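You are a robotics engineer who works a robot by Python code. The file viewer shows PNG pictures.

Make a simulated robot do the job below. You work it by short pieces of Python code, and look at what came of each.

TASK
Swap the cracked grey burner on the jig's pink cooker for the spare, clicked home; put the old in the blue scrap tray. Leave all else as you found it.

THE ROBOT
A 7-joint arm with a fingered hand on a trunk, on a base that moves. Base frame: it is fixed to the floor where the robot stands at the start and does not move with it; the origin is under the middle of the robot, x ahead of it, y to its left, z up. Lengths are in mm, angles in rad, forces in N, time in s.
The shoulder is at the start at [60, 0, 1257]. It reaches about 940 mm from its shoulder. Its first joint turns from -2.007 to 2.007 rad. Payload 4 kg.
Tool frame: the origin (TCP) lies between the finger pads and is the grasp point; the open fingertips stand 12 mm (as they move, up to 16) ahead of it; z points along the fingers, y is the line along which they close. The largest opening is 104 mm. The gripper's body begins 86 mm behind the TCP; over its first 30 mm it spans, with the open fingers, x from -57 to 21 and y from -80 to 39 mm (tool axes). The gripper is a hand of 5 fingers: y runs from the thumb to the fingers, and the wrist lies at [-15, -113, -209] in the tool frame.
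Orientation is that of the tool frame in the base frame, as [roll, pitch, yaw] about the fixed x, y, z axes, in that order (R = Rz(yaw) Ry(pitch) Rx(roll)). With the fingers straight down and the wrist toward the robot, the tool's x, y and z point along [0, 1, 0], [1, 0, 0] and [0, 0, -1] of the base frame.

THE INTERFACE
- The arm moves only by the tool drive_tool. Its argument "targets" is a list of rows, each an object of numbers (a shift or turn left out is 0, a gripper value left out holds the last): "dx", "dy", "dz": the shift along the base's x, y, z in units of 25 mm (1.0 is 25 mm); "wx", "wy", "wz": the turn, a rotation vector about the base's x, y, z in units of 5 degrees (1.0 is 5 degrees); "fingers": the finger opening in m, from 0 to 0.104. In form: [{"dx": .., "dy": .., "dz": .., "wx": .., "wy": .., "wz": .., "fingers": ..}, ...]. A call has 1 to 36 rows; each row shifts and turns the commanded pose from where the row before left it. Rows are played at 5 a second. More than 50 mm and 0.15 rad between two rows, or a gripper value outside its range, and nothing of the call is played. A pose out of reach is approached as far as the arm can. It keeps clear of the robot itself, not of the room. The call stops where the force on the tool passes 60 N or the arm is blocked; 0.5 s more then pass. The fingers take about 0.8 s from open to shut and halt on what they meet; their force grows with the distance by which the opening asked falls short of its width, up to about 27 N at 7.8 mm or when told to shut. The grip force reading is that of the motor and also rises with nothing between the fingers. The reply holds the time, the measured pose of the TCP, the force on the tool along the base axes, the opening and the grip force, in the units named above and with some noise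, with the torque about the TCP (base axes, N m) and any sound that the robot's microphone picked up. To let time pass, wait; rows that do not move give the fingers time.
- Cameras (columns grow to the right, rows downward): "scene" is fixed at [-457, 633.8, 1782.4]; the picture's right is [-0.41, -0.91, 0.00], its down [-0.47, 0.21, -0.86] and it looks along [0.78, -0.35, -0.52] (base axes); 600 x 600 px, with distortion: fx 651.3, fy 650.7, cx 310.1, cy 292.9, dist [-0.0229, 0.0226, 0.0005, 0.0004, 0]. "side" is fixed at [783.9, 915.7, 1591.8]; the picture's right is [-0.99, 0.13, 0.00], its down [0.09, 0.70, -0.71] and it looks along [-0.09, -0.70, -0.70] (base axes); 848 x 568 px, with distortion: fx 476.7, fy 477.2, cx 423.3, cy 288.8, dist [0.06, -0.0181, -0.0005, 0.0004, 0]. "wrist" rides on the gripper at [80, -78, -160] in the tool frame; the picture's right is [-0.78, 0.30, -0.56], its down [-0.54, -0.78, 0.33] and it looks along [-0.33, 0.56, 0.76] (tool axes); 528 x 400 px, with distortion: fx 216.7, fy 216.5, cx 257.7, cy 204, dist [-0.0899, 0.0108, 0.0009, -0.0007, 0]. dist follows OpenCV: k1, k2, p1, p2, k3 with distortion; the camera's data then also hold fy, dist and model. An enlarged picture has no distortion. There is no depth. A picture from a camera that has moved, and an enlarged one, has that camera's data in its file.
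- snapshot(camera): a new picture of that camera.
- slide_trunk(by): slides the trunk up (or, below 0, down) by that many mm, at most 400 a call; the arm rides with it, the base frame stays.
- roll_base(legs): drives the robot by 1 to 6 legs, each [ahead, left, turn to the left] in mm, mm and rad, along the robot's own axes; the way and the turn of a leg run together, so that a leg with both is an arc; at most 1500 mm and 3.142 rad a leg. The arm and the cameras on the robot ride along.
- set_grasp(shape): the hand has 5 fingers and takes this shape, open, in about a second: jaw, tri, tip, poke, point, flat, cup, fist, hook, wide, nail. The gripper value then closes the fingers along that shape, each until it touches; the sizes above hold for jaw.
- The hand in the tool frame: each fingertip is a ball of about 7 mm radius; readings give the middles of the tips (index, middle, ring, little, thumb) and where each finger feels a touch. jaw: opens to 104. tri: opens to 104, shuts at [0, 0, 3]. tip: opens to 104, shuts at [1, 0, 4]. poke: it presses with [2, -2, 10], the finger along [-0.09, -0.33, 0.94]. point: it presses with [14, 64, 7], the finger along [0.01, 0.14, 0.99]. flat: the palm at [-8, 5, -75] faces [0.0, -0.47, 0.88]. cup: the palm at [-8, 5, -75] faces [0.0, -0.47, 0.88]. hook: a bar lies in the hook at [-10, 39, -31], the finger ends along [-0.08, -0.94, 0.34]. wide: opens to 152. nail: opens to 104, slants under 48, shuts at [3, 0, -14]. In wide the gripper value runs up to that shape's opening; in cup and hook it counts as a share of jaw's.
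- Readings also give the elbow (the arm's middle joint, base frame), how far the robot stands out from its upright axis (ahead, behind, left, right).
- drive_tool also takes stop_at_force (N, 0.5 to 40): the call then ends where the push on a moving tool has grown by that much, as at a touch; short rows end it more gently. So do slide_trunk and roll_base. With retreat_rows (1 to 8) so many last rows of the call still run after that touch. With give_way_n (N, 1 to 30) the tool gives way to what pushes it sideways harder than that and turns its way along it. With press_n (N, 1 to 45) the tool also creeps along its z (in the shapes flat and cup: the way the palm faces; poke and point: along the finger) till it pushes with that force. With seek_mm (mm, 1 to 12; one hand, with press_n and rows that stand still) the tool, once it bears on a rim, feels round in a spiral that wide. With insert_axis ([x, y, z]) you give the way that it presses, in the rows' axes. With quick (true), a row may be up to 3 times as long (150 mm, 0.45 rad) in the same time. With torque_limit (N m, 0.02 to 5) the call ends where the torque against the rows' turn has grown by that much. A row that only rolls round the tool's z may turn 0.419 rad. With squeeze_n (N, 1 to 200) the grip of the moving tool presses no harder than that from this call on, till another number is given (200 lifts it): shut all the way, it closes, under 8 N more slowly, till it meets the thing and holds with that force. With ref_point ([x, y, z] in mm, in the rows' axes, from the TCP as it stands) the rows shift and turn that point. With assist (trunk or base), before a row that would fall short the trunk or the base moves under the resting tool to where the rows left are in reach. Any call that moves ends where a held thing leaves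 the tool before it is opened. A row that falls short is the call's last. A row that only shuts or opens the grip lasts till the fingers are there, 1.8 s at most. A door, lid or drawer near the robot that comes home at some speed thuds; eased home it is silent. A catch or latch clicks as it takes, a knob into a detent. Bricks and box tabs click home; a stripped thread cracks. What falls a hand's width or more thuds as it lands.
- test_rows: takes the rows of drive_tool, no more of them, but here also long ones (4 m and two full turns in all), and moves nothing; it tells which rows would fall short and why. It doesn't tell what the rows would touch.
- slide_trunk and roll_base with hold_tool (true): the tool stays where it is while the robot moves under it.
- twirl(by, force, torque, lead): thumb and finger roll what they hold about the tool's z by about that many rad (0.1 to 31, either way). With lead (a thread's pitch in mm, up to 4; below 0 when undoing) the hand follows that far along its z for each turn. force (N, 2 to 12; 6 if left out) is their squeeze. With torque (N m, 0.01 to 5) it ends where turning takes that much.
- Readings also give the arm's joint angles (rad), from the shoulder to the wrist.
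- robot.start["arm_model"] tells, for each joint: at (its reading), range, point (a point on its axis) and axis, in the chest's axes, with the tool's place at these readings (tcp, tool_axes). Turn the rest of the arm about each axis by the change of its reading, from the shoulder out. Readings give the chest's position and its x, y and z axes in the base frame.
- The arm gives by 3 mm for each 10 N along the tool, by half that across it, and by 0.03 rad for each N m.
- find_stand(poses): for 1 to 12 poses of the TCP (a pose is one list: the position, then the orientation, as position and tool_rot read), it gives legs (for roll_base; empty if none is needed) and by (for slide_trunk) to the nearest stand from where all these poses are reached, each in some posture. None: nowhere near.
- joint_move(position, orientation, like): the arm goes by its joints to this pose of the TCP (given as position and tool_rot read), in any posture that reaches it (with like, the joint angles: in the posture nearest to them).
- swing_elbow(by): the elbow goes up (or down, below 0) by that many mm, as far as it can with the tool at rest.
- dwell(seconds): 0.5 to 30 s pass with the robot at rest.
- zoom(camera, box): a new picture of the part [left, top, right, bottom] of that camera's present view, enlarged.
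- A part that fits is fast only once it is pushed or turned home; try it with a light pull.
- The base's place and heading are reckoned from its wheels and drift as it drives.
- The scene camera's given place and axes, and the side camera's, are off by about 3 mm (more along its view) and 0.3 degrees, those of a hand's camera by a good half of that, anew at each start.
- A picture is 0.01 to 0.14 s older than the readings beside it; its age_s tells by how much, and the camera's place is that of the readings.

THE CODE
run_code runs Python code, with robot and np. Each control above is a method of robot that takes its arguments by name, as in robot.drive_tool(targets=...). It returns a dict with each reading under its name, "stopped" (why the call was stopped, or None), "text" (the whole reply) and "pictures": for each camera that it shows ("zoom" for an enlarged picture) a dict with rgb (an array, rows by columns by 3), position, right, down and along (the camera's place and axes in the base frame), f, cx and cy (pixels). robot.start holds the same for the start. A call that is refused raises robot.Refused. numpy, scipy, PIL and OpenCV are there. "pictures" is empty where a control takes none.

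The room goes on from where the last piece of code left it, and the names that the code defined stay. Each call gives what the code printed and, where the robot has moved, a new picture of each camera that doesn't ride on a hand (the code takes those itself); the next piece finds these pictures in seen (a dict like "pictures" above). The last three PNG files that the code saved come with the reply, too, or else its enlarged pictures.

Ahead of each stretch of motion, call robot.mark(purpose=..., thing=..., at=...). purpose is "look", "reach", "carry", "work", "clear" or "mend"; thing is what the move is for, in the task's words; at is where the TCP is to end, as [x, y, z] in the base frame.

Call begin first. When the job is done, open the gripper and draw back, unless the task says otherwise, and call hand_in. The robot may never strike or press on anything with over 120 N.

Request:
begin()

```text
The code runs in /workdir/runs/start0.
clock: 0.0
position: [245.9, -372.4, 1014.2]
tool_rot: [3.141, -0.001, 1.57]
wrist_force: [-0.4, 0.3, 0.1]
wrist_torque: [-0.01, 0.0, 0.01]
gripper_width: 103.4
grasp_force: 0.2
shape: jaw
fingertips: [[5.5, 58.3, 2.5], [-11.2, 59.3, 3.9], [-28.3, 59.6, 0.4], [-42.9, 57.1, -18.9], [0.9, -59.2, 2.3]]
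joint angles: [1.307, 0.688, -0.093, 1.946, 1.166, 0.764, -2.358]
elbow: [120.6, -213.8, 1529.0]
trunk travel left (down, up): [-837.0, 153.0]
robot x, y, heading: [-3.2, 0.2, -0.004]
stands out: [323.0, 276.0, 276.0, 446.0]
chest position: [0.7, -1.8, 1255.7]
chest axes: [[1.0, 0.0, -0.0004], [0.0, 1.0, 0.0008], [0.0004, -0.0008, 1.0]]
at 0 s; pictures: scene, side
```

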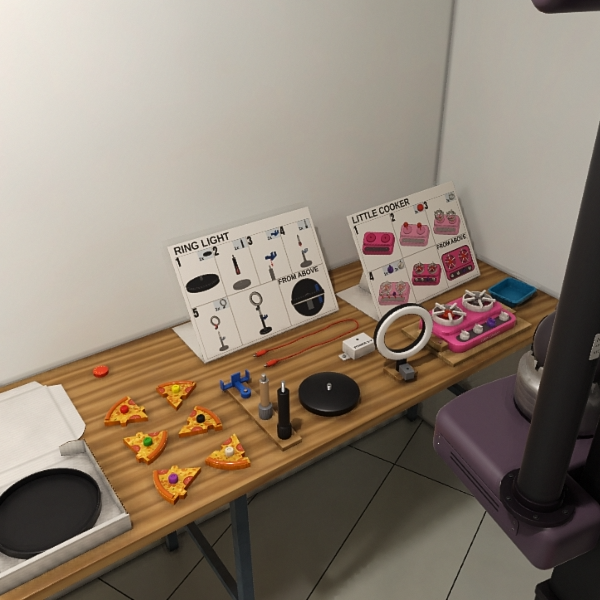

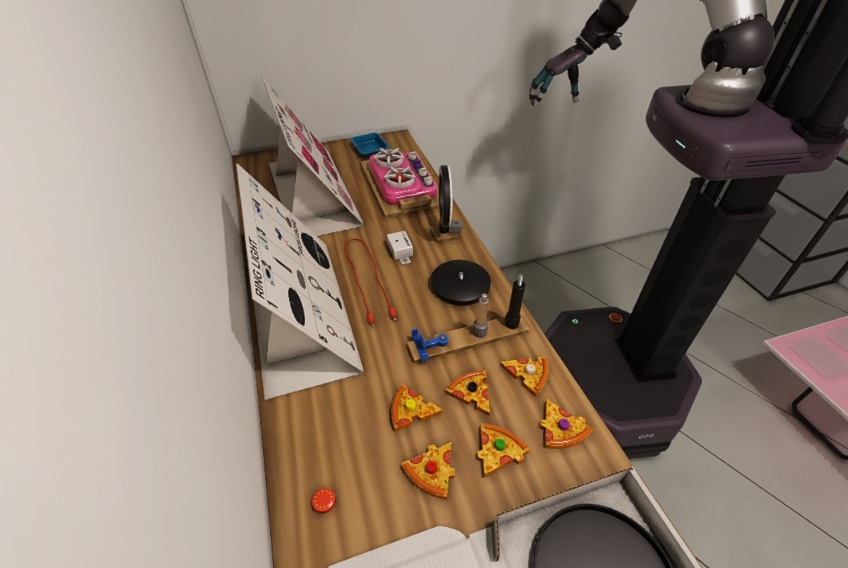

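```python
print(robot.start.keys())
print(robot.start['arm_model'])
from PIL import Image
def sv(p,name):
    Image.fromarray(np.asarray(p['rgb']).astype('uint8')).save(name)
def info(p):
    return {k:(np.round(v,4).tolist() if k not in('model',) else v) for k,v in p.items() if k!='rgb'}
z1=robot.zoom(camera='scene',box=[420,260,550,390])['pictures']['zoom']; sv(z1,'z1.png'); print(info(z1), z1['rgb'].shape)
z2=robot.zoom(camera='side',box=[335,120,475,230])['pictures']['zoom']; sv(z2,'z2.png'); print(info(z2), z2['rgb'].shape)
z3=robot.zoom(camera='scene',box=[340,175,490,325])['pictures']['zoom']; sv(z3,'z3.png'); print(info(z3))
```

```text
dict_keys(['stopped', 'text', 'clock', 'position', 'tool_rot', 'wrist_force', 'wrist_torque', 'gripper_width', 'grasp_force', 'shape', 'fingertips', 'joint angles', 'elbow', 'trunk travel left (down, up)', 'robot x, y, heading', 'stands out', 'chest position', 'chest axes', 'pictures', 'arm_model'])
{'at': [1.30795, 0.68783, -0.09233, 1.94569, 1.16623, 0.76498, -2.35707], 'range': [[-1.95477, 1.95477], [-0.31416, 2.70526], [-2.56563, 2.56563], [0.03491, 2.6529], [-2.86234, 2.86234], [-2.00713, 2.00713], [-3.00197, 3.00197]], 'point': [[59.5, 1.0, -99.9], [59.5, 1.1, 0.1], [76.8, -63.2, 81.3], [117.1, -213.3, 270.8], [122.0, -268.2, 173.2], [132.2, -384.7, -34.0], [174.4, -384.8, -89.9]], 'axis': [[0.0004, -0.0008, -1.0], [0.9656, 0.2599, 0.0002], [0.1647, -0.6124, 0.7732], [0.9801, 0.19, -0.0583], [0.0431, -0.4899, -0.8707], [0.5641, -0.7074, 0.4259], [0.6021, -0.0006, -0.7984]], 'slides': [False, False, False, False, False, False, False], 'tcp': [245.8, -369.9, -243.2], 'tool_axes': [[-0.0001, 1.0, -0.0008], [1.0, 0.0001, 0.0004], [0.0004, -0.0008, -1.0]]}
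{'position': [-457.0, 633.8, 1782.4], 'right': [-0.4117, -0.9113, 0.0], 'down': [-0.471, 0.2128, -0.8561], 'along': [0.7802, -0.3524, -0.5169], 'f': 2993.1, 'cx': -505.3, 'cy': 152.2, 'age_s': 0.067} (600, 600, 3)
{'position': [783.9, 915.7, 1591.8], 'right': [-0.9921, 0.1252, 0.0], 'down': [0.0883, 0.6993, -0.7093], 'along': [-0.0888, -0.7038, -0.7049], 'f': 2505.3, 'cx': 519.8, 'cy': 879.3, 'age_s': 0.085} (572, 848, 3)
{'position': [-457.0, 633.8, 1782.4], 'right': [-0.4117, -0.9113, 0.0], 'down': [-0.471, 0.2128, -0.8561], 'along': [0.7802, -0.3524, -0.5169], 'f': 2596.3, 'cx': -119.1, 'cy': 471.6, 'age_s': 0.067}
at 0 s; pictures: z1.png, z2.png, z3.png
```

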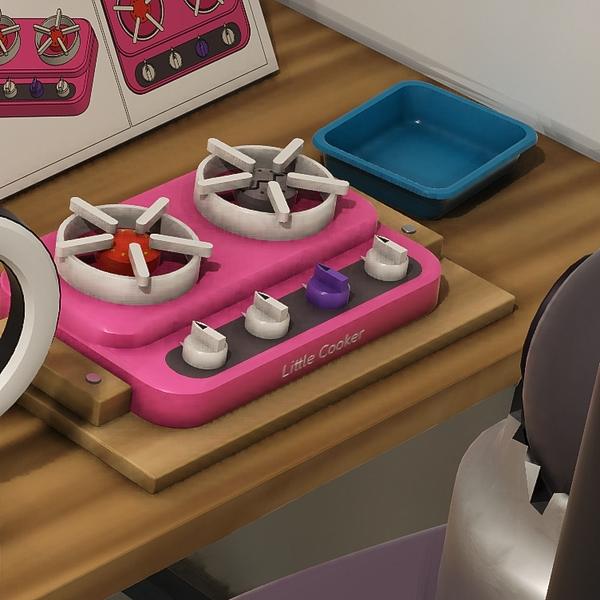

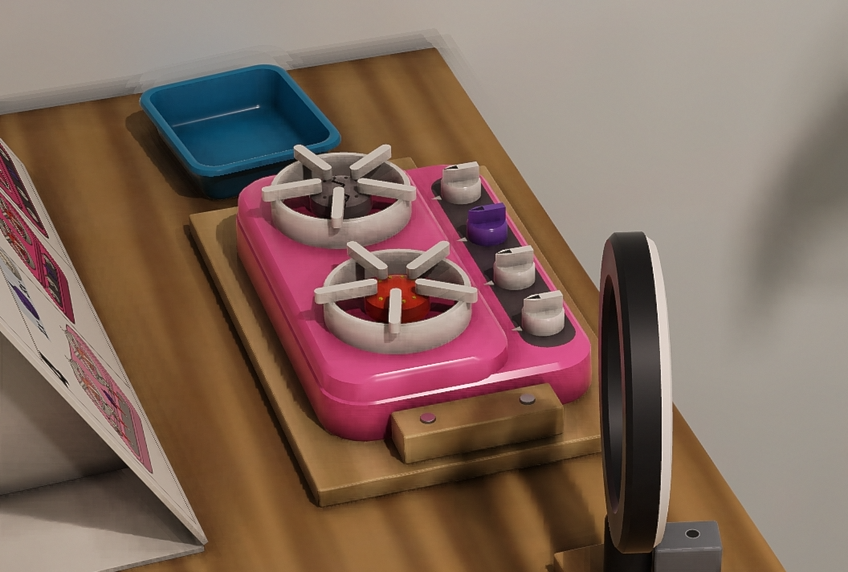

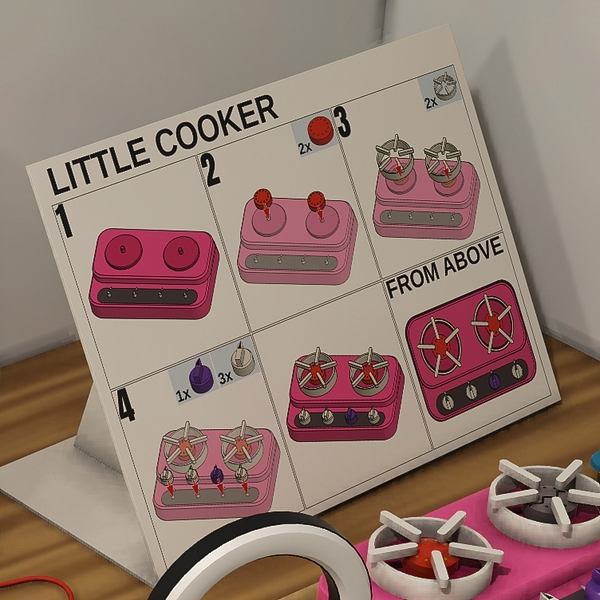

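```python
def zm(cam,box,name):
    p=robot.zoom(camera=cam,box=box)['pictures']['zoom']; sv(p,name); return p
za=zm('scene',[455,280,505,330],'z1.png')
zb=zm('side',[364,140,414,178],'z2.png')
zc=zm('scene',[390,188,470,268],'z3.png')
for p in (za,zb,zc): print(info(p),p['rgb'].shape)
```

```text
{'position': [-457.0, 633.8, 1782.4], 'right': [-0.4117, -0.9113, 0.0], 'down': [-0.471, 0.2128, -0.8561], 'along': [0.7802, -0.3524, -0.5169], 'f': 7793.1, 'cx': -1735.4, 'cy': 155.1, 'age_s': 0.067} (600, 600, 3)
{'position': [783.9, 915.7, 1591.8], 'right': [-0.9921, 0.1252, 0.0], 'down': [0.0883, 0.6993, -0.7093], 'along': [-0.0888, -0.7038, -0.7049], 'f': 7266.0, 'cx': 944.7, 'cy': 2251.8, 'age_s': 0.085} (572, 848, 3)
{'position': [-457.0, 633.8, 1782.4], 'right': [-0.4117, -0.9113, 0.0], 'down': [-0.471, 0.2128, -0.8561], 'along': [0.7802, -0.3524, -0.5169], 'f': 4869.7, 'cx': -597.6, 'cy': 786.4, 'age_s': 0.067} (600, 600, 3)
at 0 s; pictures: z1.png, z2.png, z3.png
```

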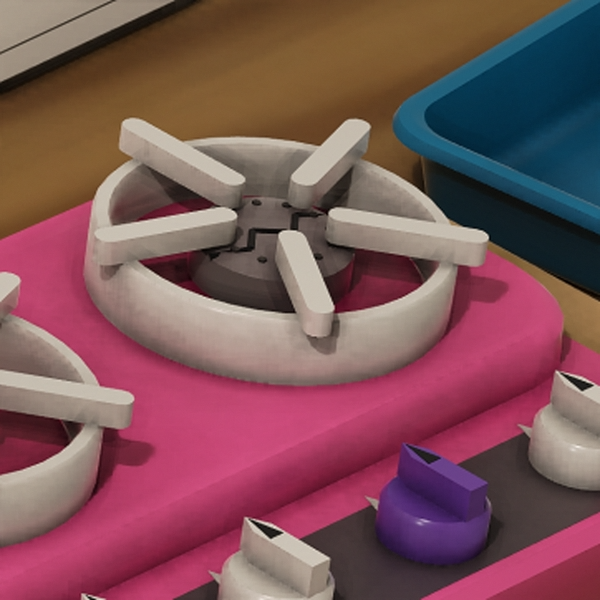

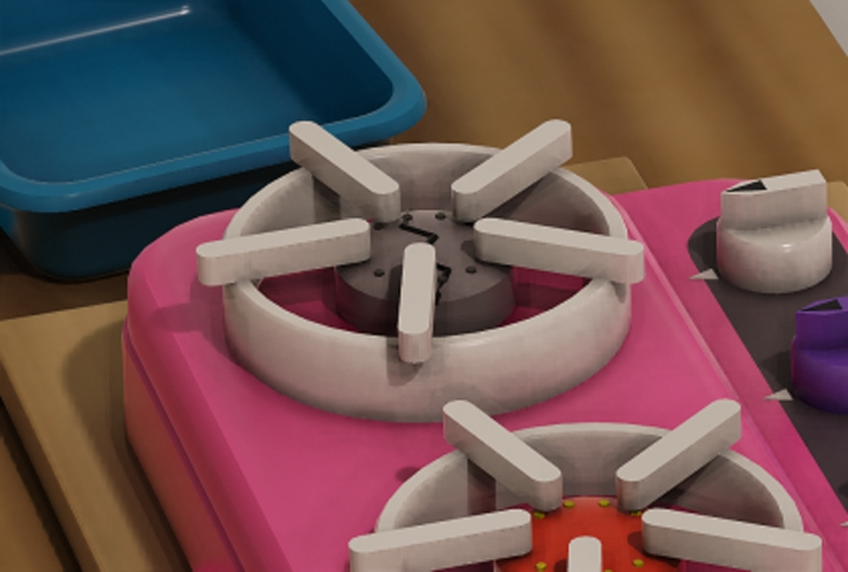

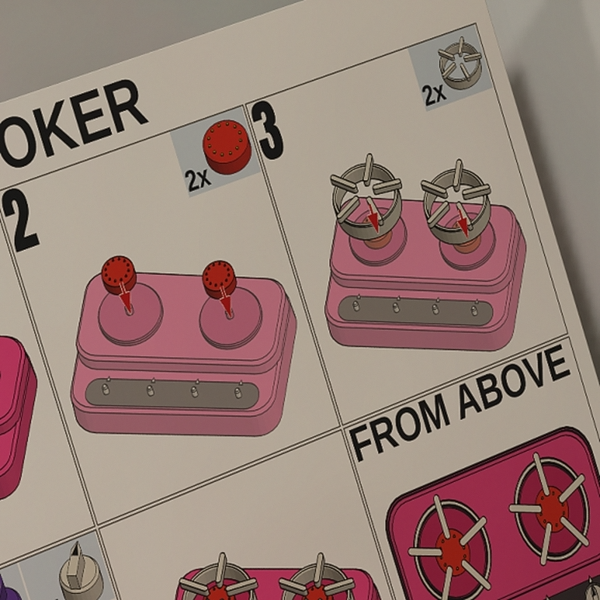

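```python
zd=zm('scene',[80,352,120,392],'z1.png')
ze=zm('side',[295,478,351,520],'z2.png')
zf=zm('scene',[355,220,405,270],'z3.png')
for p in (zd,ze,zf): print(info(p),p['rgb'].shape)
```

```text
{'position': [-457.0, 633.8, 1782.4], 'right': [-0.4117, -0.9113, 0.0], 'down': [-0.471, 0.2128, -0.8561], 'along': [0.7802, -0.3524, -0.5169], 'f': 9689.3, 'cx': 3434.1, 'cy': -880.3, 'age_s': 0.067} (600, 600, 3)
{'position': [783.9, 915.7, 1591.8], 'right': [-0.9921, 0.1252, 0.0], 'down': [0.0883, 0.6993, -0.7093], 'along': [-0.0888, -0.7038, -0.7049], 'f': 6619.5, 'cx': 1800.8, 'cy': -2594.6, 'age_s': 0.085} (572, 848, 3)
{'position': [-457.0, 633.8, 1782.4], 'right': [-0.4117, -0.9113, 0.0], 'down': [-0.471, 0.2128, -0.8561], 'along': [0.7802, -0.3524, -0.5169], 'f': 7806.1, 'cx': -538.3, 'cy': 875.0, 'age_s': 0.067} (600, 600, 3)
at 0 s; pictures: z1.png, z2.png, z3.png
```

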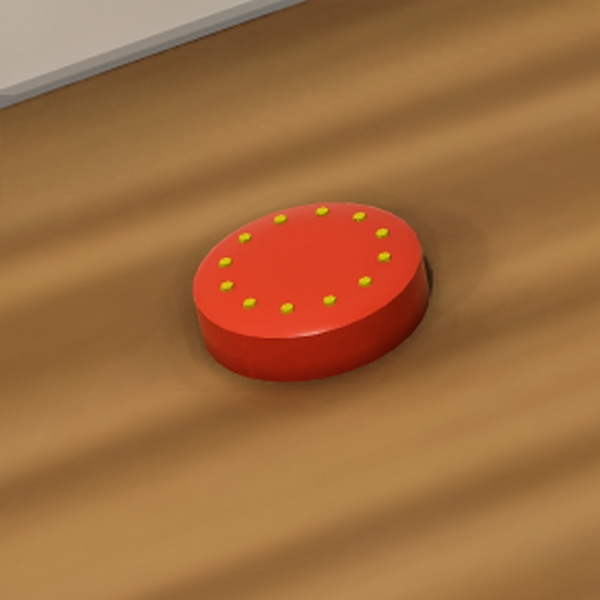

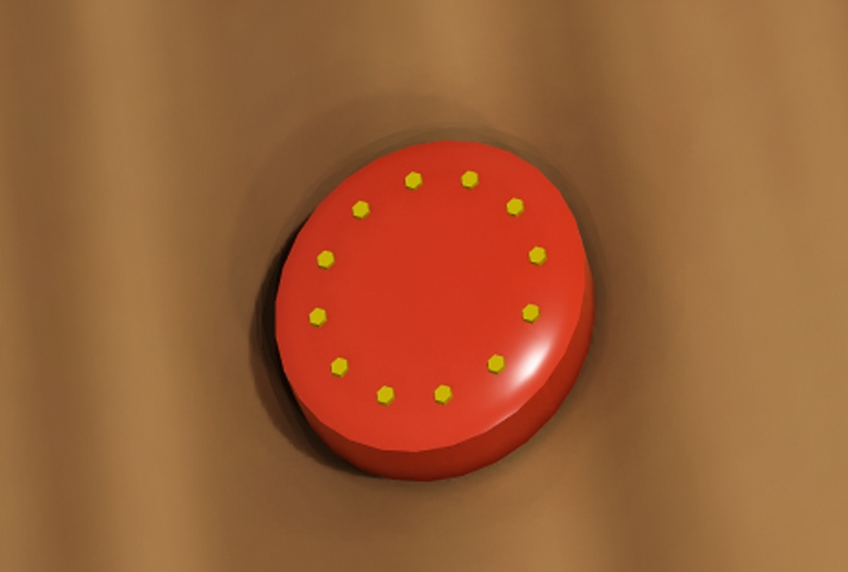

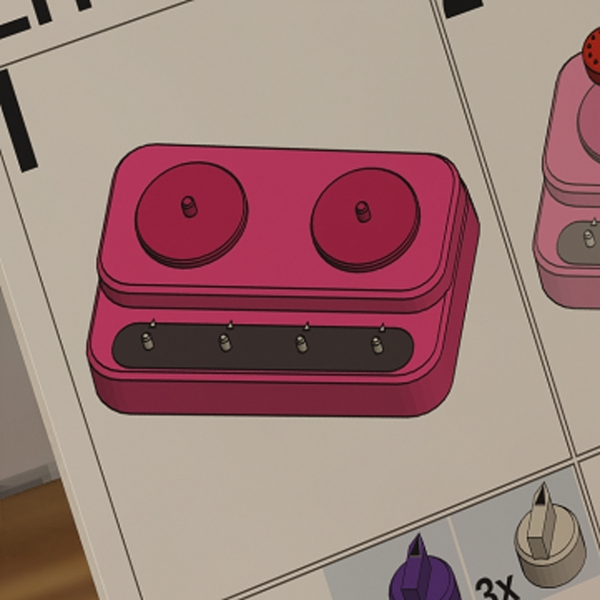

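```python
import cv2
from scipy.spatial.transform import Rotation as Rot
from scipy.optimize import least_squares
def ray(p,u,v):
    f=p['f']; fy=p.get('fy',f)
    if 'dist' in p and p['dist'] is not None:
        K=np.array([[f,0,p['cx']],[0,fy,p['cy']],[0,0,1.]])
        x,y=cv2.undistortPoints(np.array([[[u,v]]],float),K,np.array(p['dist'],float))[0,0]
    else:
        x=(u-p['cx'])/f; y=(v-p['cy'])/fy
    d=x*np.array(p['right'])+y*np.array(p['down'])+np.array(p['along'])
    return np.array(p['position'],float),d/np.linalg.norm(d)
def proj(p,X):
    X=np.atleast_2d(np.array(X,float))-np.array(p['position'])
    R=np.array([p['right'],p['down'],p['along']],float)
    c=X@np.linalg.inv(R)  if False else np.linalg.solve(R.T,X.T).T
    x=c[:,0]/c[:,2]; y=c[:,1]/c[:,2]
    f=p['f']; fy=p.get('fy',f)
    if 'dist' in p and p['dist'] is not None:
        k1,k2,p1,p2,k3=p['dist']; r2=x*x+y*y
        g=1+k1*r2+k2*r2**2+k3*r2**3
        x,y=x*g+2*p1*x*y+p2*(r2+2*x*x), y*g+p1*(r2+2*y*y)+2*p2*x*y
    return np.stack([f*x+p['cx'],fy*y+p['cy']],1)
def tri(*obs):
    A=np.zeros((3,3)); b=np.zeros(3); rs=[]
    for p,u,v in obs:
        o,d=ray(p,u,v); M=np.eye(3)-np.outer(d,d); A+=M; b+=M@o; rs.append((o,d))
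    X=np.linalg.solve(A,b)
    return X.round(1),[round(float(np.linalg.norm(np.cross(X-o,d))),1) for o,d in rs]
def onz(p,u,v,z):
    o,d=ray(p,u,v); return (o+d*(z-o[2])/d[2]).round(1)
# spare centre
def dots(p):
    a=p['rgb'].astype(int); m=((a[...,1]>140)&(a[...,2]<60)&(a[...,0]>150)).astype('uint8')
    n,l,s,c=cv2.connectedComponentsWithStats(m); return c[1:][s[1:,4]>15]
d1=dots(zd); d2=dots(ze); print(len(d1),len(d2),d1.mean(0),d2.mean(0))
print('spare',tri((zd,*d1.mean(0)),(ze,*d2.mean(0))))
# grate arms outer top ends: scene za / side zb
sa={'A':(133,124),'B':(357,125),'C':(480,237),'D':(320,306),'E':(104,235)}
sb={'1':(303,128),'2':(558,127),'3':(634,247),'4':(415,326),'5':(206,250)}
for k,u in sa.items():
    print(k,[(j,tri((za,*u),(zb,*w))) for j,w in sb.items() if tri((za,*u),(zb,*w))[1][0]<6])
```

```text
12 12 [303.96361162 258.67181598] [427.38028551 285.89189524]
spare (array([905.6, 582.4, 800.8]), [1.2, 1.2])
A [('2', (array([ 699.6, -333.7,  912.9]), [0.4, 0.4])), ('5', (array([ 766.6, -389.6,  861.7]), [1.2, 1.2]))]
B [('1', (array([ 744.6, -435.7,  861.9]), [1.4, 1.4]))]
C [('2', (array([ 693.4, -430.5,  861.6]), [1.6, 1.6])), ('5', (array([ 765.5, -497. ,  803. ]), [2.6, 2.6]))]
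D [('3', (array([ 682.8, -378.5,  863. ]), [1.5, 1.5])), ('4', (array([ 725.4, -416.1,  828. ]), [2.3, 2.3]))]
E [('3', (array([ 687.2, -319.8,  895. ]), [0.5, 0.5])), ('4', (array([ 727.9, -353.5,  862.8]), [1.2, 1.2]))]
at 0 s; pictures: none, as the robot has not moved
```

```python
from PIL import ImageDraw
def circ(c,r,n=120):
    t=np.linspace(0,2*np.pi,n); return np.stack([c[0]+r*np.cos(t),c[1]+r*np.sin(t),np.full(n,c[2])],1)
def overlay(p,curves,name,scale=1.5,pts=()):
    im=Image.fromarray(p['rgb'].astype('uint8')); im=im.resize((int(im.width*scale),int(im.height*scale)),Image.LANCZOS)
    d=ImageDraw.Draw(im)
    for C,col in curves:
        uv=(proj(p,C)+0.5)*scale-0.5
        d.line([tuple(x) for x in uv],fill=col,width=1)
    for X,col in pts:
        u,v=(proj(p,X)[0]+0.5)*scale-0.5
        d.ellipse([u-3,v-3,u+3,v+3],outline=col)
    im.save(name)
def fitcirc(p,uv,z):
    P=np.array([onz(p,u,v,z) for u,v in uv])[:,:2]
    r=least_squares(lambda q:np.hypot(P[:,0]-q[0],P[:,1]-q[1])-q[2],[*P.mean(0),20])
    return r.x.round(1),np.abs(r.fun).max().round(2)
# side cam: arm ends on z=862
P=np.array([onz(zb,*w,862.2) for w in sb.values()]); print(P,P.mean(0)); cb=P.mean(0)
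P=np.array([onz(za,*w,862.2) for w in sa.values()]); print(P,P.mean(0)); ca=P.mean(0)
for p,c,n in ((za,ca,'z1.png'),(zb,cb,'z2.png')):
    cur=[(circ([c[0],c[1],857],41.5),'lime'),(circ([c[0],c[1],839],42.5),'cyan'),(circ([c[0],c[1],851],18),'yellow'),(circ([c[0],c[1],841],18.5),'red')]
    overlay(p,cur,n)
# spare
for z in (799,800):
  print(fitcirc(ze,[(276,310),(300,222),(360,165),(450,140),(540,175),(585,250),(560,360),(490,428),(415,451),(320,415)],z))
  print(fitcirc(zd,[(193,288),(225,237),(290,207),(360,205),(415,235),(415,275),(360,320),(280,337),(215,322)],z))
for z in (786,788,790):
  print(z,fitcirc(ze,[(345,463),(415,481),(490,463),(560,405),(590,340)],z),fitcirc(zd,[(205,345),(240,374),(290,381),(360,362),(415,320)],z))
```

```text
[[ 744.3 -432.2  862.2]
 [ 693.2 -426.2  862.2]
 [ 682.5 -376.9  862.2]
 [ 727.6 -352.2  862.2]
 [ 766.3 -386.3  862.2]] [ 722.78 -394.76  862.2 ]
[[ 767.7 -390.8  862.2]
 [ 746.1 -437.5  862.2]
 [ 694.7 -432.2  862.2]
 [ 685.7 -381.5  862.2]
 [ 730.2 -355.8  862.2]] [ 724.88 -399.56  862.2 ]
(array([905.2, 583.6,  18.1]), np.float64(0.47))
(array([906. , 581.3,  18. ]), np.float64(0.3))
(array([905. , 584. ,  18.1]), np.float64(0.43))
(array([904.6, 581.3,  18. ]), np.float64(0.33))
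786 (array([906.1, 581.8,  18.6]), np.float64(0.06)) (array([911.5, 581.8,  17.4]), np.float64(0.35))
788 (array([905.8, 582.5,  18.6]), np.float64(0.07)) (array([908.7, 581.8,  17.4]), np.float64(0.38))
790 (array([905.4, 583.5,  18.4]), np.float64(0.05)) (array([905.9, 582. ,  17.3]), np.float64(0.37))
at 0 s; pictures: z1.png, z2.png
```

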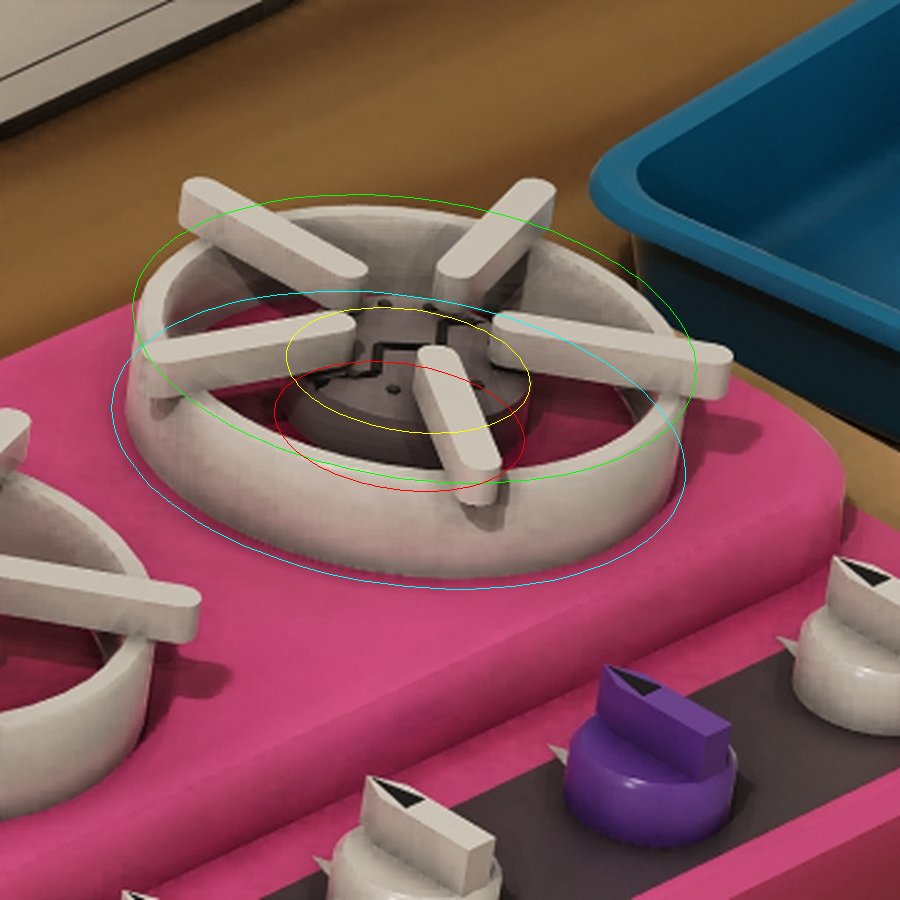

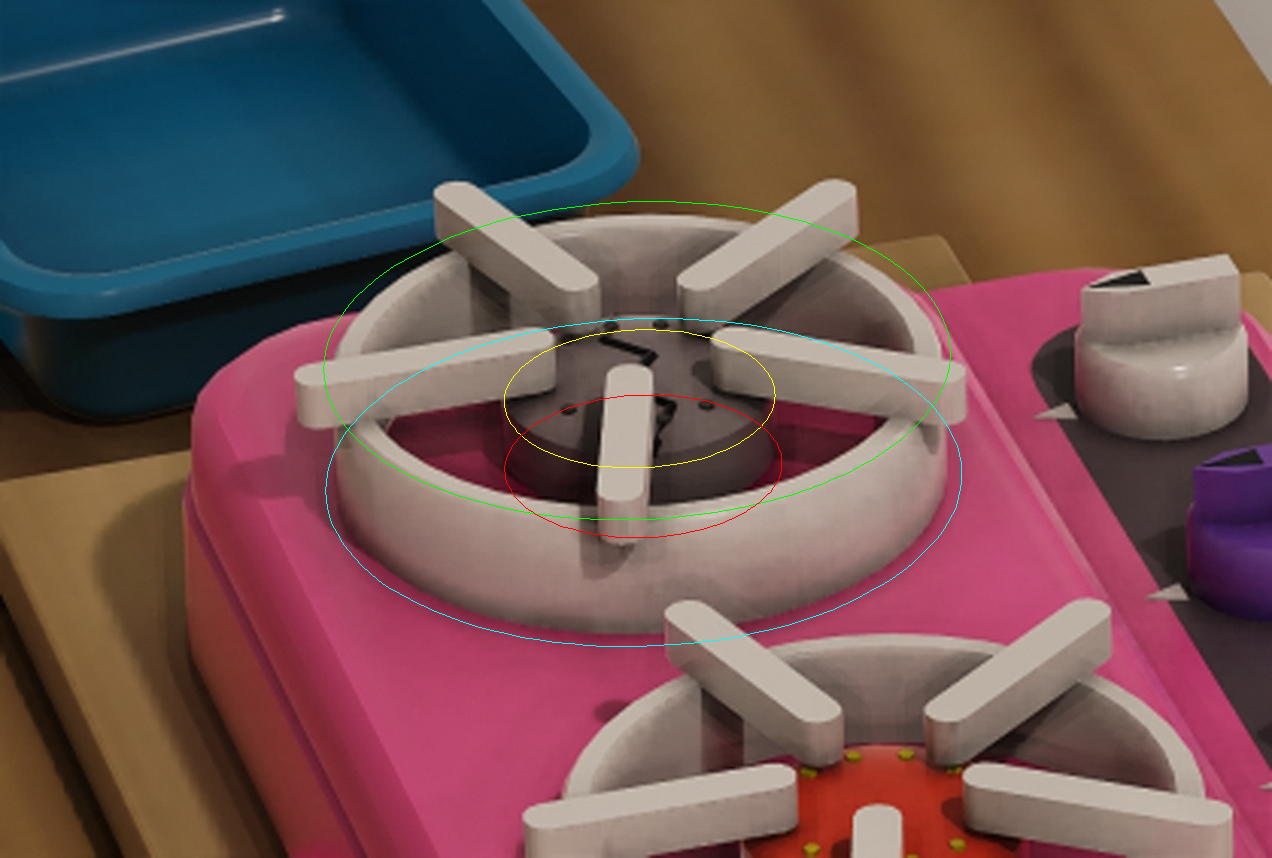

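```python
S0=robot.start['pictures']['scene']; D0=robot.start['pictures']['side']
print(info(S0))
print('jig corner near-left top',tri((z1,156,479),(z2,601,435)))
print('jig screw pink',tri((z1,93,378),(z2,527,399)))
print('knob purple tip',tri((z1,317,265),(z2,470,207)))
# tray rim corners
for nm,u in dict(a=(318,138),b=(408,84),c=(533,133),d=(440,195)).items():
    print(nm,[(k,tri((z1,*u),(z2,*w))) for k,w in dict(p=(143,96),q=(278,67),r=(339,138),s=(198,174)).items() if tri((z1,*u),(z2,*w))[1][0]<8])
print('sheet cooker top-left',tri((S0,346,216),(D0,277,113)),'top right',tri((S0,451,181),(D0,263,77)))
print('sheet cooker bottom-left',tri((S0,379,321),(D0,362,224)))
print('sheet BR',onz(S0,480,275,790))
print('ring sheet TL',tri((S0,167,247),(D0,251,300)),'TR',tri((S0,308,207),(D0,237,164)),'BL',tri((S0,205,363),(D0,363,371)))
print('table corners',onz(D0,409,129,790),onz(D0,233,155,790),onz(D0,632,468,790),onz(S0,559,299,790),onz(S0,130,537,790), onz(D0,274,560,790))
print('ringlight top',tri((S0,408,304),(D0,445,165)))
print('black post top',tri((S0,283,383),(D0,521,275)),'grey',tri((S0,264,374),(D0,484,294)))
for u in [(156,479),(515,297)]: print(onz(z1,*u,800))
for u in [(190,215),(319,491),(601,435)]: print(onz(z2,*u,800))
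y1=zm('scene',[330,230,570,470],'z1.png'); y2=zm('side',[220,60,520,300],'z2.png'); y3=zm('side',[220,340,560,568],'z3.png')
```

```text
{'position': [-457.0, 633.8, 1782.4], 'right': [-0.4117, -0.9113, 0.0], 'down': [-0.471, 0.2128, -0.8561], 'along': [0.7802, -0.3524, -0.5169], 'f': 651.3, 'cx': 310.1, 'cy': 292.9, 'fy': 650.7, 'dist': [-0.0229, 0.0226, 0.0005, 0.0004, 0.0], 'model': 'radial', 'age_s': 0.067}
jig corner near-left top (array([ 592.1, -239.1,  779.1]), [0.7, 0.7])
jig screw pink (array([ 636.9, -222. ,  820.7]), [1.4, 1.4])
knob purple tip (array([ 649.5, -379.6,  846.4]), [0.2, 0.2])
a [('r', (array([ 721.8, -429. ,  873.7]), [5.1, 5.1])), ('s', (array([ 805.9, -505.5,  811.7]), [2.8, 2.8]))]
b [('p', (array([ 837. , -601.7,  814. ]), [0.9, 0.9])), ('q', (array([ 752. , -519.6,  873.7]), [4.7, 4.7]))]
c [('p', (array([ 840.6, -723.9,  748.1]), [1.9, 1.9])), ('q', (array([ 749. , -627.2,  816.9]), [2.3, 2.3]))]
d [('r', (array([ 716.2, -527.7,  816.3]), [1.2, 1.2])), ('s', (array([ 806.6, -617.8,  744.9]), [1.6, 1.6]))]
sheet cooker top-left (array([ 964. , -120.9, 1091. ]), [33.8, 33.8]) top right (array([1058.3, -516.8, 1055.1]), [2.3, 2.3])
sheet cooker bottom-left (array([ 818.6, -149.1,  796. ]), [0.0, 0.0])
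sheet BR [ 922.4 -565.8  790. ]
ring sheet TL (array([ 985.3,  368. , 1053.5]), [0.9, 0.9]) TR (array([1064.2,  -46.8, 1054. ]), [0.4, 0.4]) BL (array([833.6, 338.1, 794.8]), [0.2, 0.2])
table corners [ 632.5 -691.4  790. ] [1221.9 -576.6  790. ] [383.3 590.8 790. ] [ 711.6 -688.8  790. ] [391.2 611.  790. ] [977.1 658.6 790. ]
ringlight top (array([603.6, -92.4, 990.9]), [2.1, 2.1])
black post top (array([506.6, 258.3, 946.5]), [0.7, 0.7]) grey (array([581.8, 272.5, 918.8]), [0.6, 0.6])
[ 569.6 -220.1  800. ]
[ 628.8 -514.8  800. ]
[ 812.1 -471.9  800. ]
[ 753.3 -178.5  800. ]
[ 597.1 -210.6  800. ]
at 0 s; pictures: z1.png, z2.png, z3.png
```

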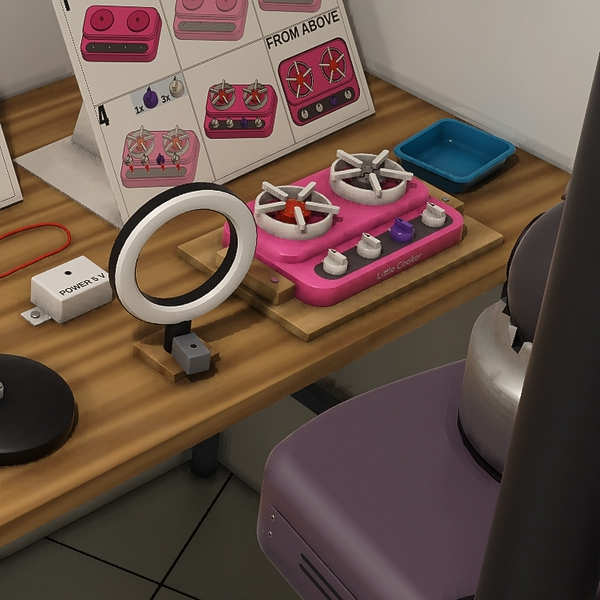

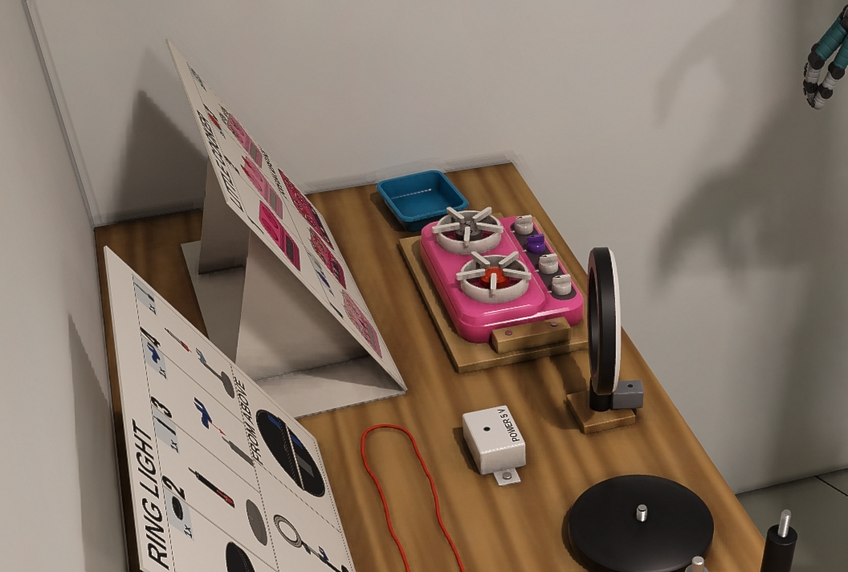

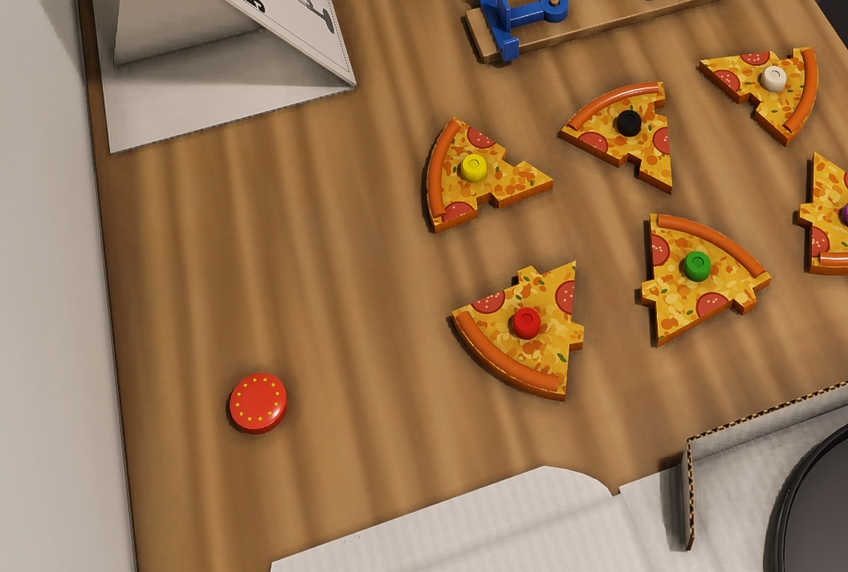

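```python
h1=zm('side',[510,20,630,115],'z1.png'); h2=zm('scene',[130,380,500,600],'z2.png'); h3=zm('side',[520,60,848,480],'z3.png')
def ori(phi_deg):
    return [np.pi,0,np.pi/2+np.radians(phi_deg)]
print(Rot.from_euler('xyz',ori(0)).as_matrix().round(2))
for nm,ps in dict(cook=[[723,-398,850]+ori(-10),[778,-566,830]+ori(-10),[723,-398,950]+ori(-10)],spare=[[905,582,800]+ori(11)],all=[[723,-398,850]+ori(-40),[778,-566,830]+ori(-40),[905,582,800]+ori(40)]).items():
    r=robot.find_stand(poses=ps); print(nm,r['text'])
print('leg top',onz(S0,238,497,750),onz(S0,238,497,700))
print('rear foot',onz(S0,172,550,0),onz(S0,414,420,0))
print('chest',tri((S0,437,420),(D0,657,88)))
```

```text
[[ 0.  1.  0.]
 [ 1. -0. -0.]
 [ 0.  0. -1.]]
cook legs: [[225.0, -225.0, 0.0]]
by: 0.0
spare legs: [[225.0, 600.0, 0.0]]
by: -100.0
all legs: [[375.0, 0.0, 0.0]]
by: -200.0
leg top [433.5 391.6 750. ] [476.6 379.8 700. ]
rear foot [960.9 479.6   0. ] [1164.2 -554.8    0. ]
chest (array([ 191.7,   90.7, 1145.9]), [81.3, 81.3])
at 0 s; pictures: scene, side, z1.png, z2.png, z3.png
```

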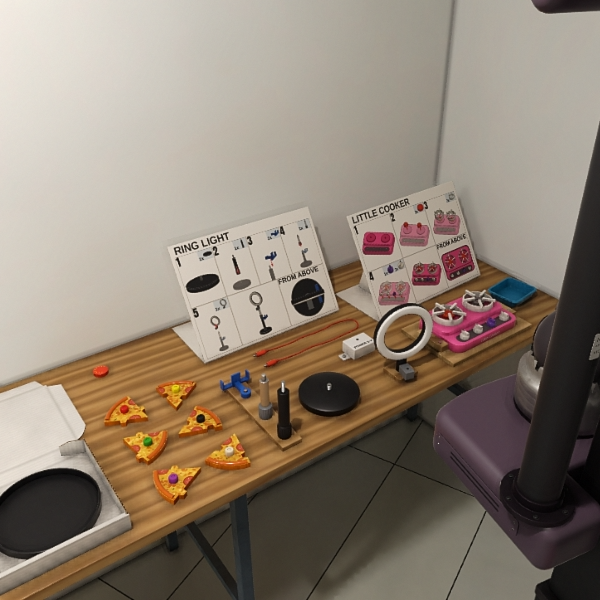

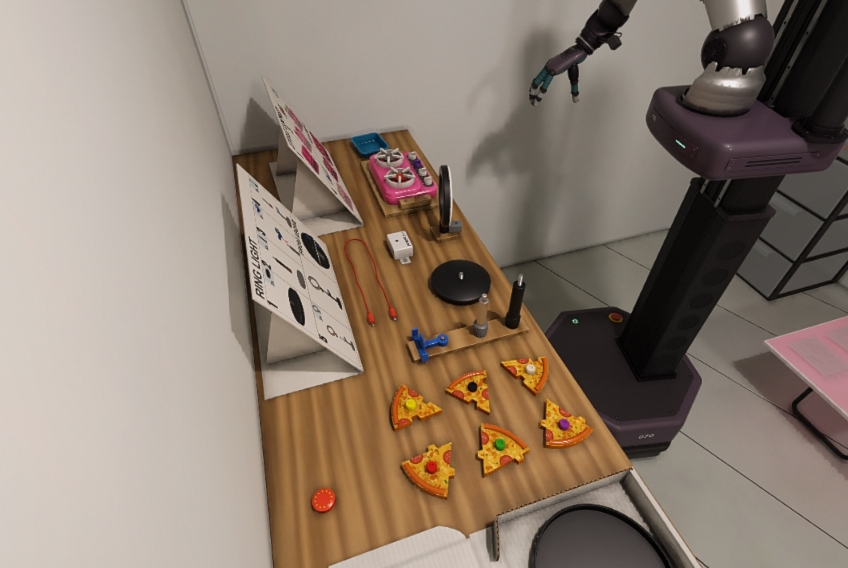

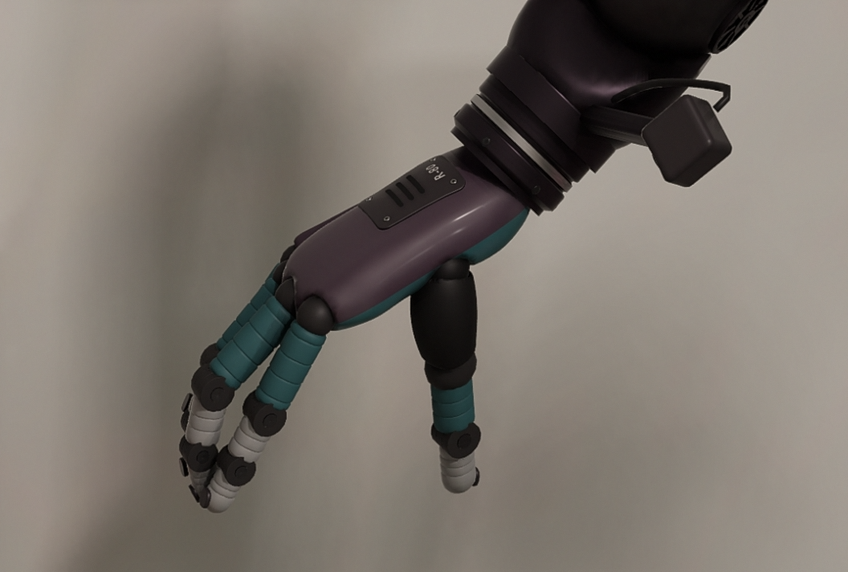

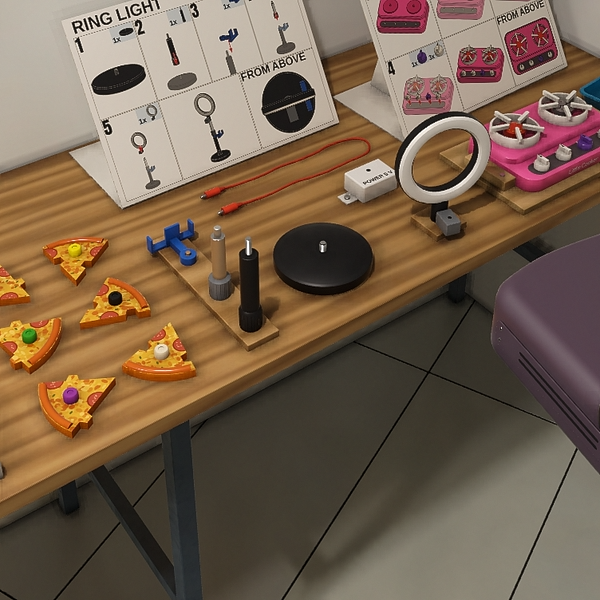

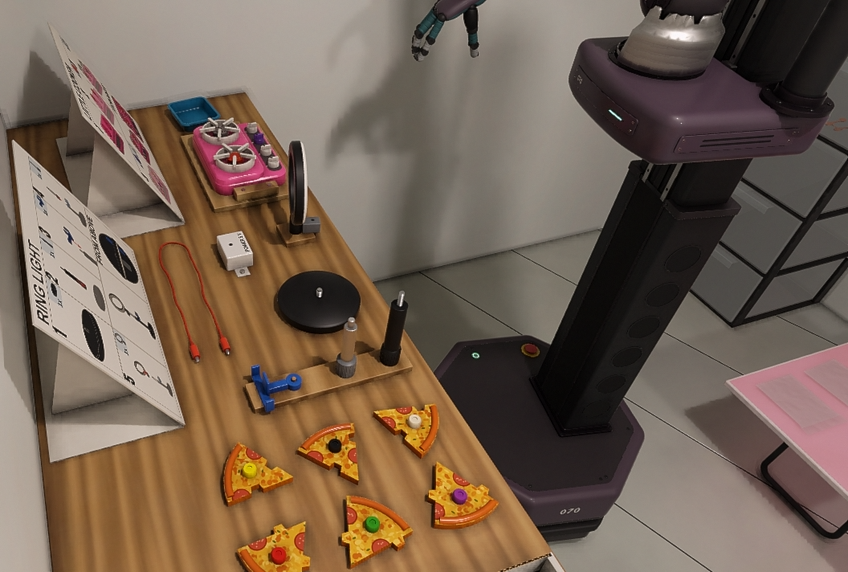

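```python
TH=np.radians(11.0); UH=np.array([np.cos(TH),np.sin(TH),0]); VH=np.array([-np.sin(TH),np.cos(TH),0]); O=np.array([498.,0,0]); ZH=np.array([0,0,1.])
def T(u,v,z): return O+u*UH+v*VH+z*ZH
def toT(X): X=np.array(X,float); return np.array([(X-O)@UH,(X-O)@VH,X[2]]).round(1)
def topview(p,z,ur,vr,s=1.5,grid=50):
    us=np.arange(ur[1],ur[0],-1/s); vs=np.arange(vr[1],vr[0],-1/s)
    V,U=np.meshgrid(vs,us); X=O+U.reshape(-1,1)*UH+V.reshape(-1,1)*VH+z*ZH
    uv=proj(p,X).reshape(*U.shape,2).astype('float32')
    im=Image.fromarray(cv2.remap(p['rgb'].astype('uint8'),uv[...,0],uv[...,1],cv2.INTER_CUBIC)); d=ImageDraw.Draw(im)
    if grid:
        for u in range(int(np.ceil(ur[0]/grid))*grid,int(ur[1]),grid):
            y=(ur[1]-u)*s; d.line([(0,y),(im.width,y)],fill=(0,255,0),width=1); d.text((2,y),str(u),fill='white')
        for v in range(int(np.ceil(vr[0]/grid))*grid,int(vr[1]),grid):
            x=(vr[1]-v)*s; d.line([(x,0),(x,im.height)],fill=(0,255,0),width=1); d.text((x+2,2),str(v),fill='white')
    return im
topview(y1,790,(-30,450),(-750,150),1.3).save('z1.png'); topview(y2,790,(-30,450),(-750,150),1.3).save('z2.png')
print('right wall floor',toT(onz(h3,380,281,0)),toT(onz(h3,600,232,0)))
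print('pink rack corner',[toT(onz(h3,728,381,z)) for z in (300,500,700)],'foot',toT(onz(h3,765,470,0)),toT(onz(h3,835,537,0)))
print('drawers foot',toT(onz(h3,732,326,0)))
print('rear floor line',toT(onz(h2,20,520,0)),toT(onz(h2,170,437,0)))
print('table rear edge',toT(onz(y3,137,570,790)),toT(onz(y3,95,140,790)),toT(onz(zd,0,108,790)))
```

```text
right wall floor [-477.1 -694.8    0. ] [-1413.8  -685.9     0. ]
pink rack corner [array([-972.8,  209.2,  300. ]), array([-751.6,  307.5,  500. ]), array([-530.5,  405.9,  700. ])] foot [-1154.8   343.6     0. ] [-1164.1   551.8     0. ]
drawers foot [-1502.3  -121.9     0. ]
rear floor line [583.7 468.    0. ] [592.5 125.7   0. ]
table rear edge [597.9 568.8 790. ] [597.5 253.2 790. ] [596.8 516.7 790. ]
at 0 s; pictures: z1.png, z2.png
```

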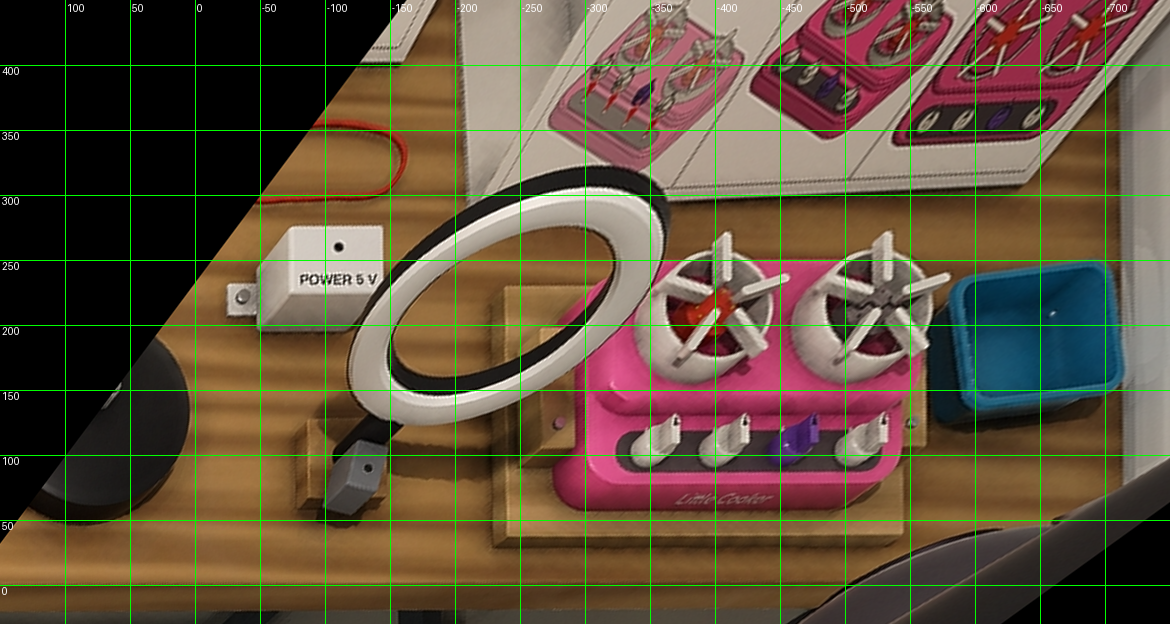

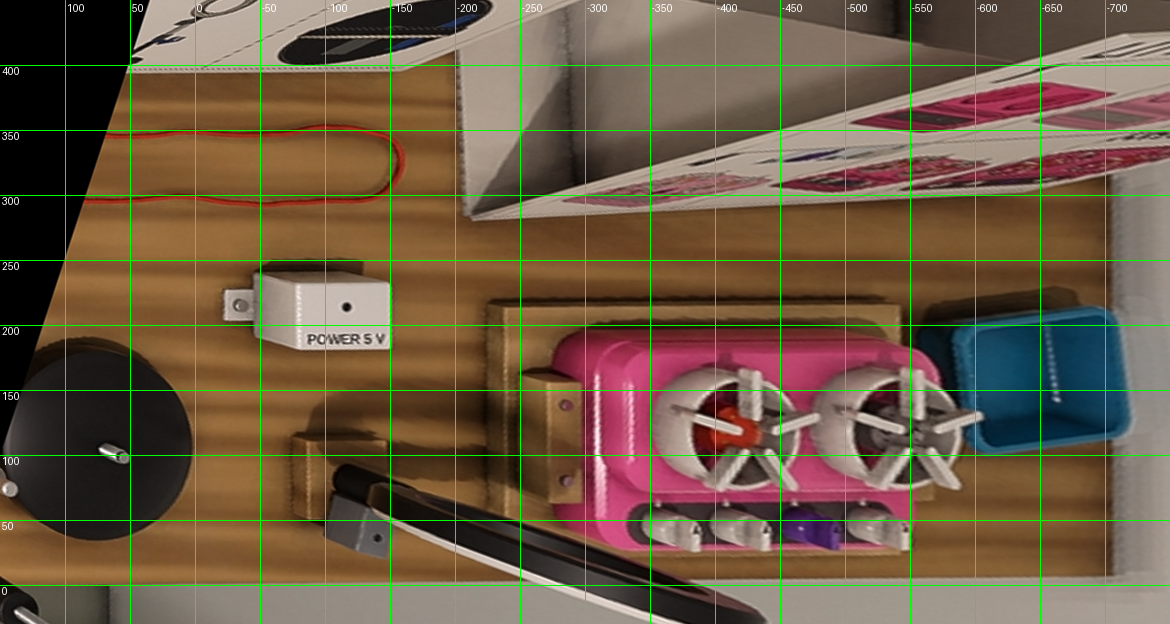

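```python
def show(r,keys=('stopped','clock','position','tool_rot','wrist_force','wrist_torque','gripper_width','grasp_force','fingertips','joint angles','robot x, y, heading','stands out')):
    print(r['text'])
def leg_to(cur,xy,th):
    x,y,h=cur; d=np.array(xy[:2])-[x,y]; c,s=np.cos(h),np.sin(h); d=np.array([c*d[0]+s*d[1],-s*d[0]+c*d[1]]); t=th-h
    if abs(t)<1e-4: return [float(d[0]),float(d[1]),0.0]
    V=np.array([[np.sin(t)/t,-(1-np.cos(t))/t],[(1-np.cos(t))/t,np.sin(t)/t]]); a=np.linalg.solve(V,d)
    return [float(a[0]),float(a[1]),float(t)]
def Rof(r): return Rot.from_euler('xyz',r['tool_rot']).as_matrix()
def tipsB(r): return np.array(r['position'])+np.array(r['fingertips'])@Rof(r).T
print('thumb/index predicted in h1',proj(h1,tipsB(robot.start)).round(0))
A=T(-320,-150,0); leg=leg_to(robot.start['robot x, y, heading'],A,TH); print(A,leg)
robot.mark(purpose='reach',thing='white pan support over the cracked grey burner',at=[723,-398,850])
r=robot.roll_base(legs=[leg]); show(r)
r=robot.set_grasp(shape='tri'); show(r)
```

```text
thumb/index predicted in h1 [[220. 478.]
 [208. 466.]
 [198. 443.]
 [201. 389.]
 [463. 460.]]
[ 212.5006506  -208.30295604    0.        ] [195.49225294292117, -228.19217074671218, 0.19598621771937624]
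clock: 2.1
position: [532.7, -521.2, 1014.3]
tool_rot: [3.14, 0.0, 1.771]
wrist_force: [-0.3, -1.0, 0.9]
wrist_torque: [-0.03, 0.0, 0.02]
gripper_width: 103.4
grasp_force: 0.0
shape: jaw
fingertips: [[5.5, 58.3, 2.5], [-11.2, 59.3, 3.9], [-28.3, 59.6, 0.4], [-42.9, 57.1, -18.9], [0.9, -59.2, 2.3]]
joint angles: [1.307, 0.686, -0.093, 1.948, 1.166, 0.764, -2.356]
elbow: [377.0, -392.5, 1527.6]
trunk travel left (down, up): [-838.0, 152.0]
robot x, y, heading: [214.7, -211.0, 0.199]
stands out: [322.0, 276.0, 276.0, 444.0]
chest position: [216.5, -208.0, 1257.5]
chest axes: [[0.9799, 0.1994, 0.0003], [-0.1994, 0.9799, 0.0001], [-0.0003, -0.0002, 1.0]]
clock: 3.0
position: [533.0, -523.5, 1014.0]
tool_rot: [3.14, -0.002, 1.771]
wrist_force: [0.1, -1.0, 0.5]
wrist_torque: [0.01, -0.02, 0.0]
gripper_width: 102.1
grasp_force: 0.0
shape: tri
fingertips: [[7.8, 58.8, 2.7], [-8.9, 58.9, 4.7], [-26.4, -8.3, -49.9], [-36.7, -10.7, -55.6], [0.1, -59.7, 1.7]]
joint angles: [1.307, 0.688, -0.093, 1.944, 1.166, 0.764, -2.356]
elbow: [377.0, -395.7, 1526.3]
trunk travel left (down, up): [-838.0, 152.0]
robot x, y, heading: [215.0, -211.2, 0.199]
stands out: [323.0, 276.0, 276.0, 446.0]
chest position: [217.5, -208.6, 1256.4]
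chest axes: [[0.9799, 0.1993, -0.0004], [-0.1993, 0.9799, 0.0008], [0.0006, -0.0008, 1.0]]
at 3 s; pictures: scene, side
```

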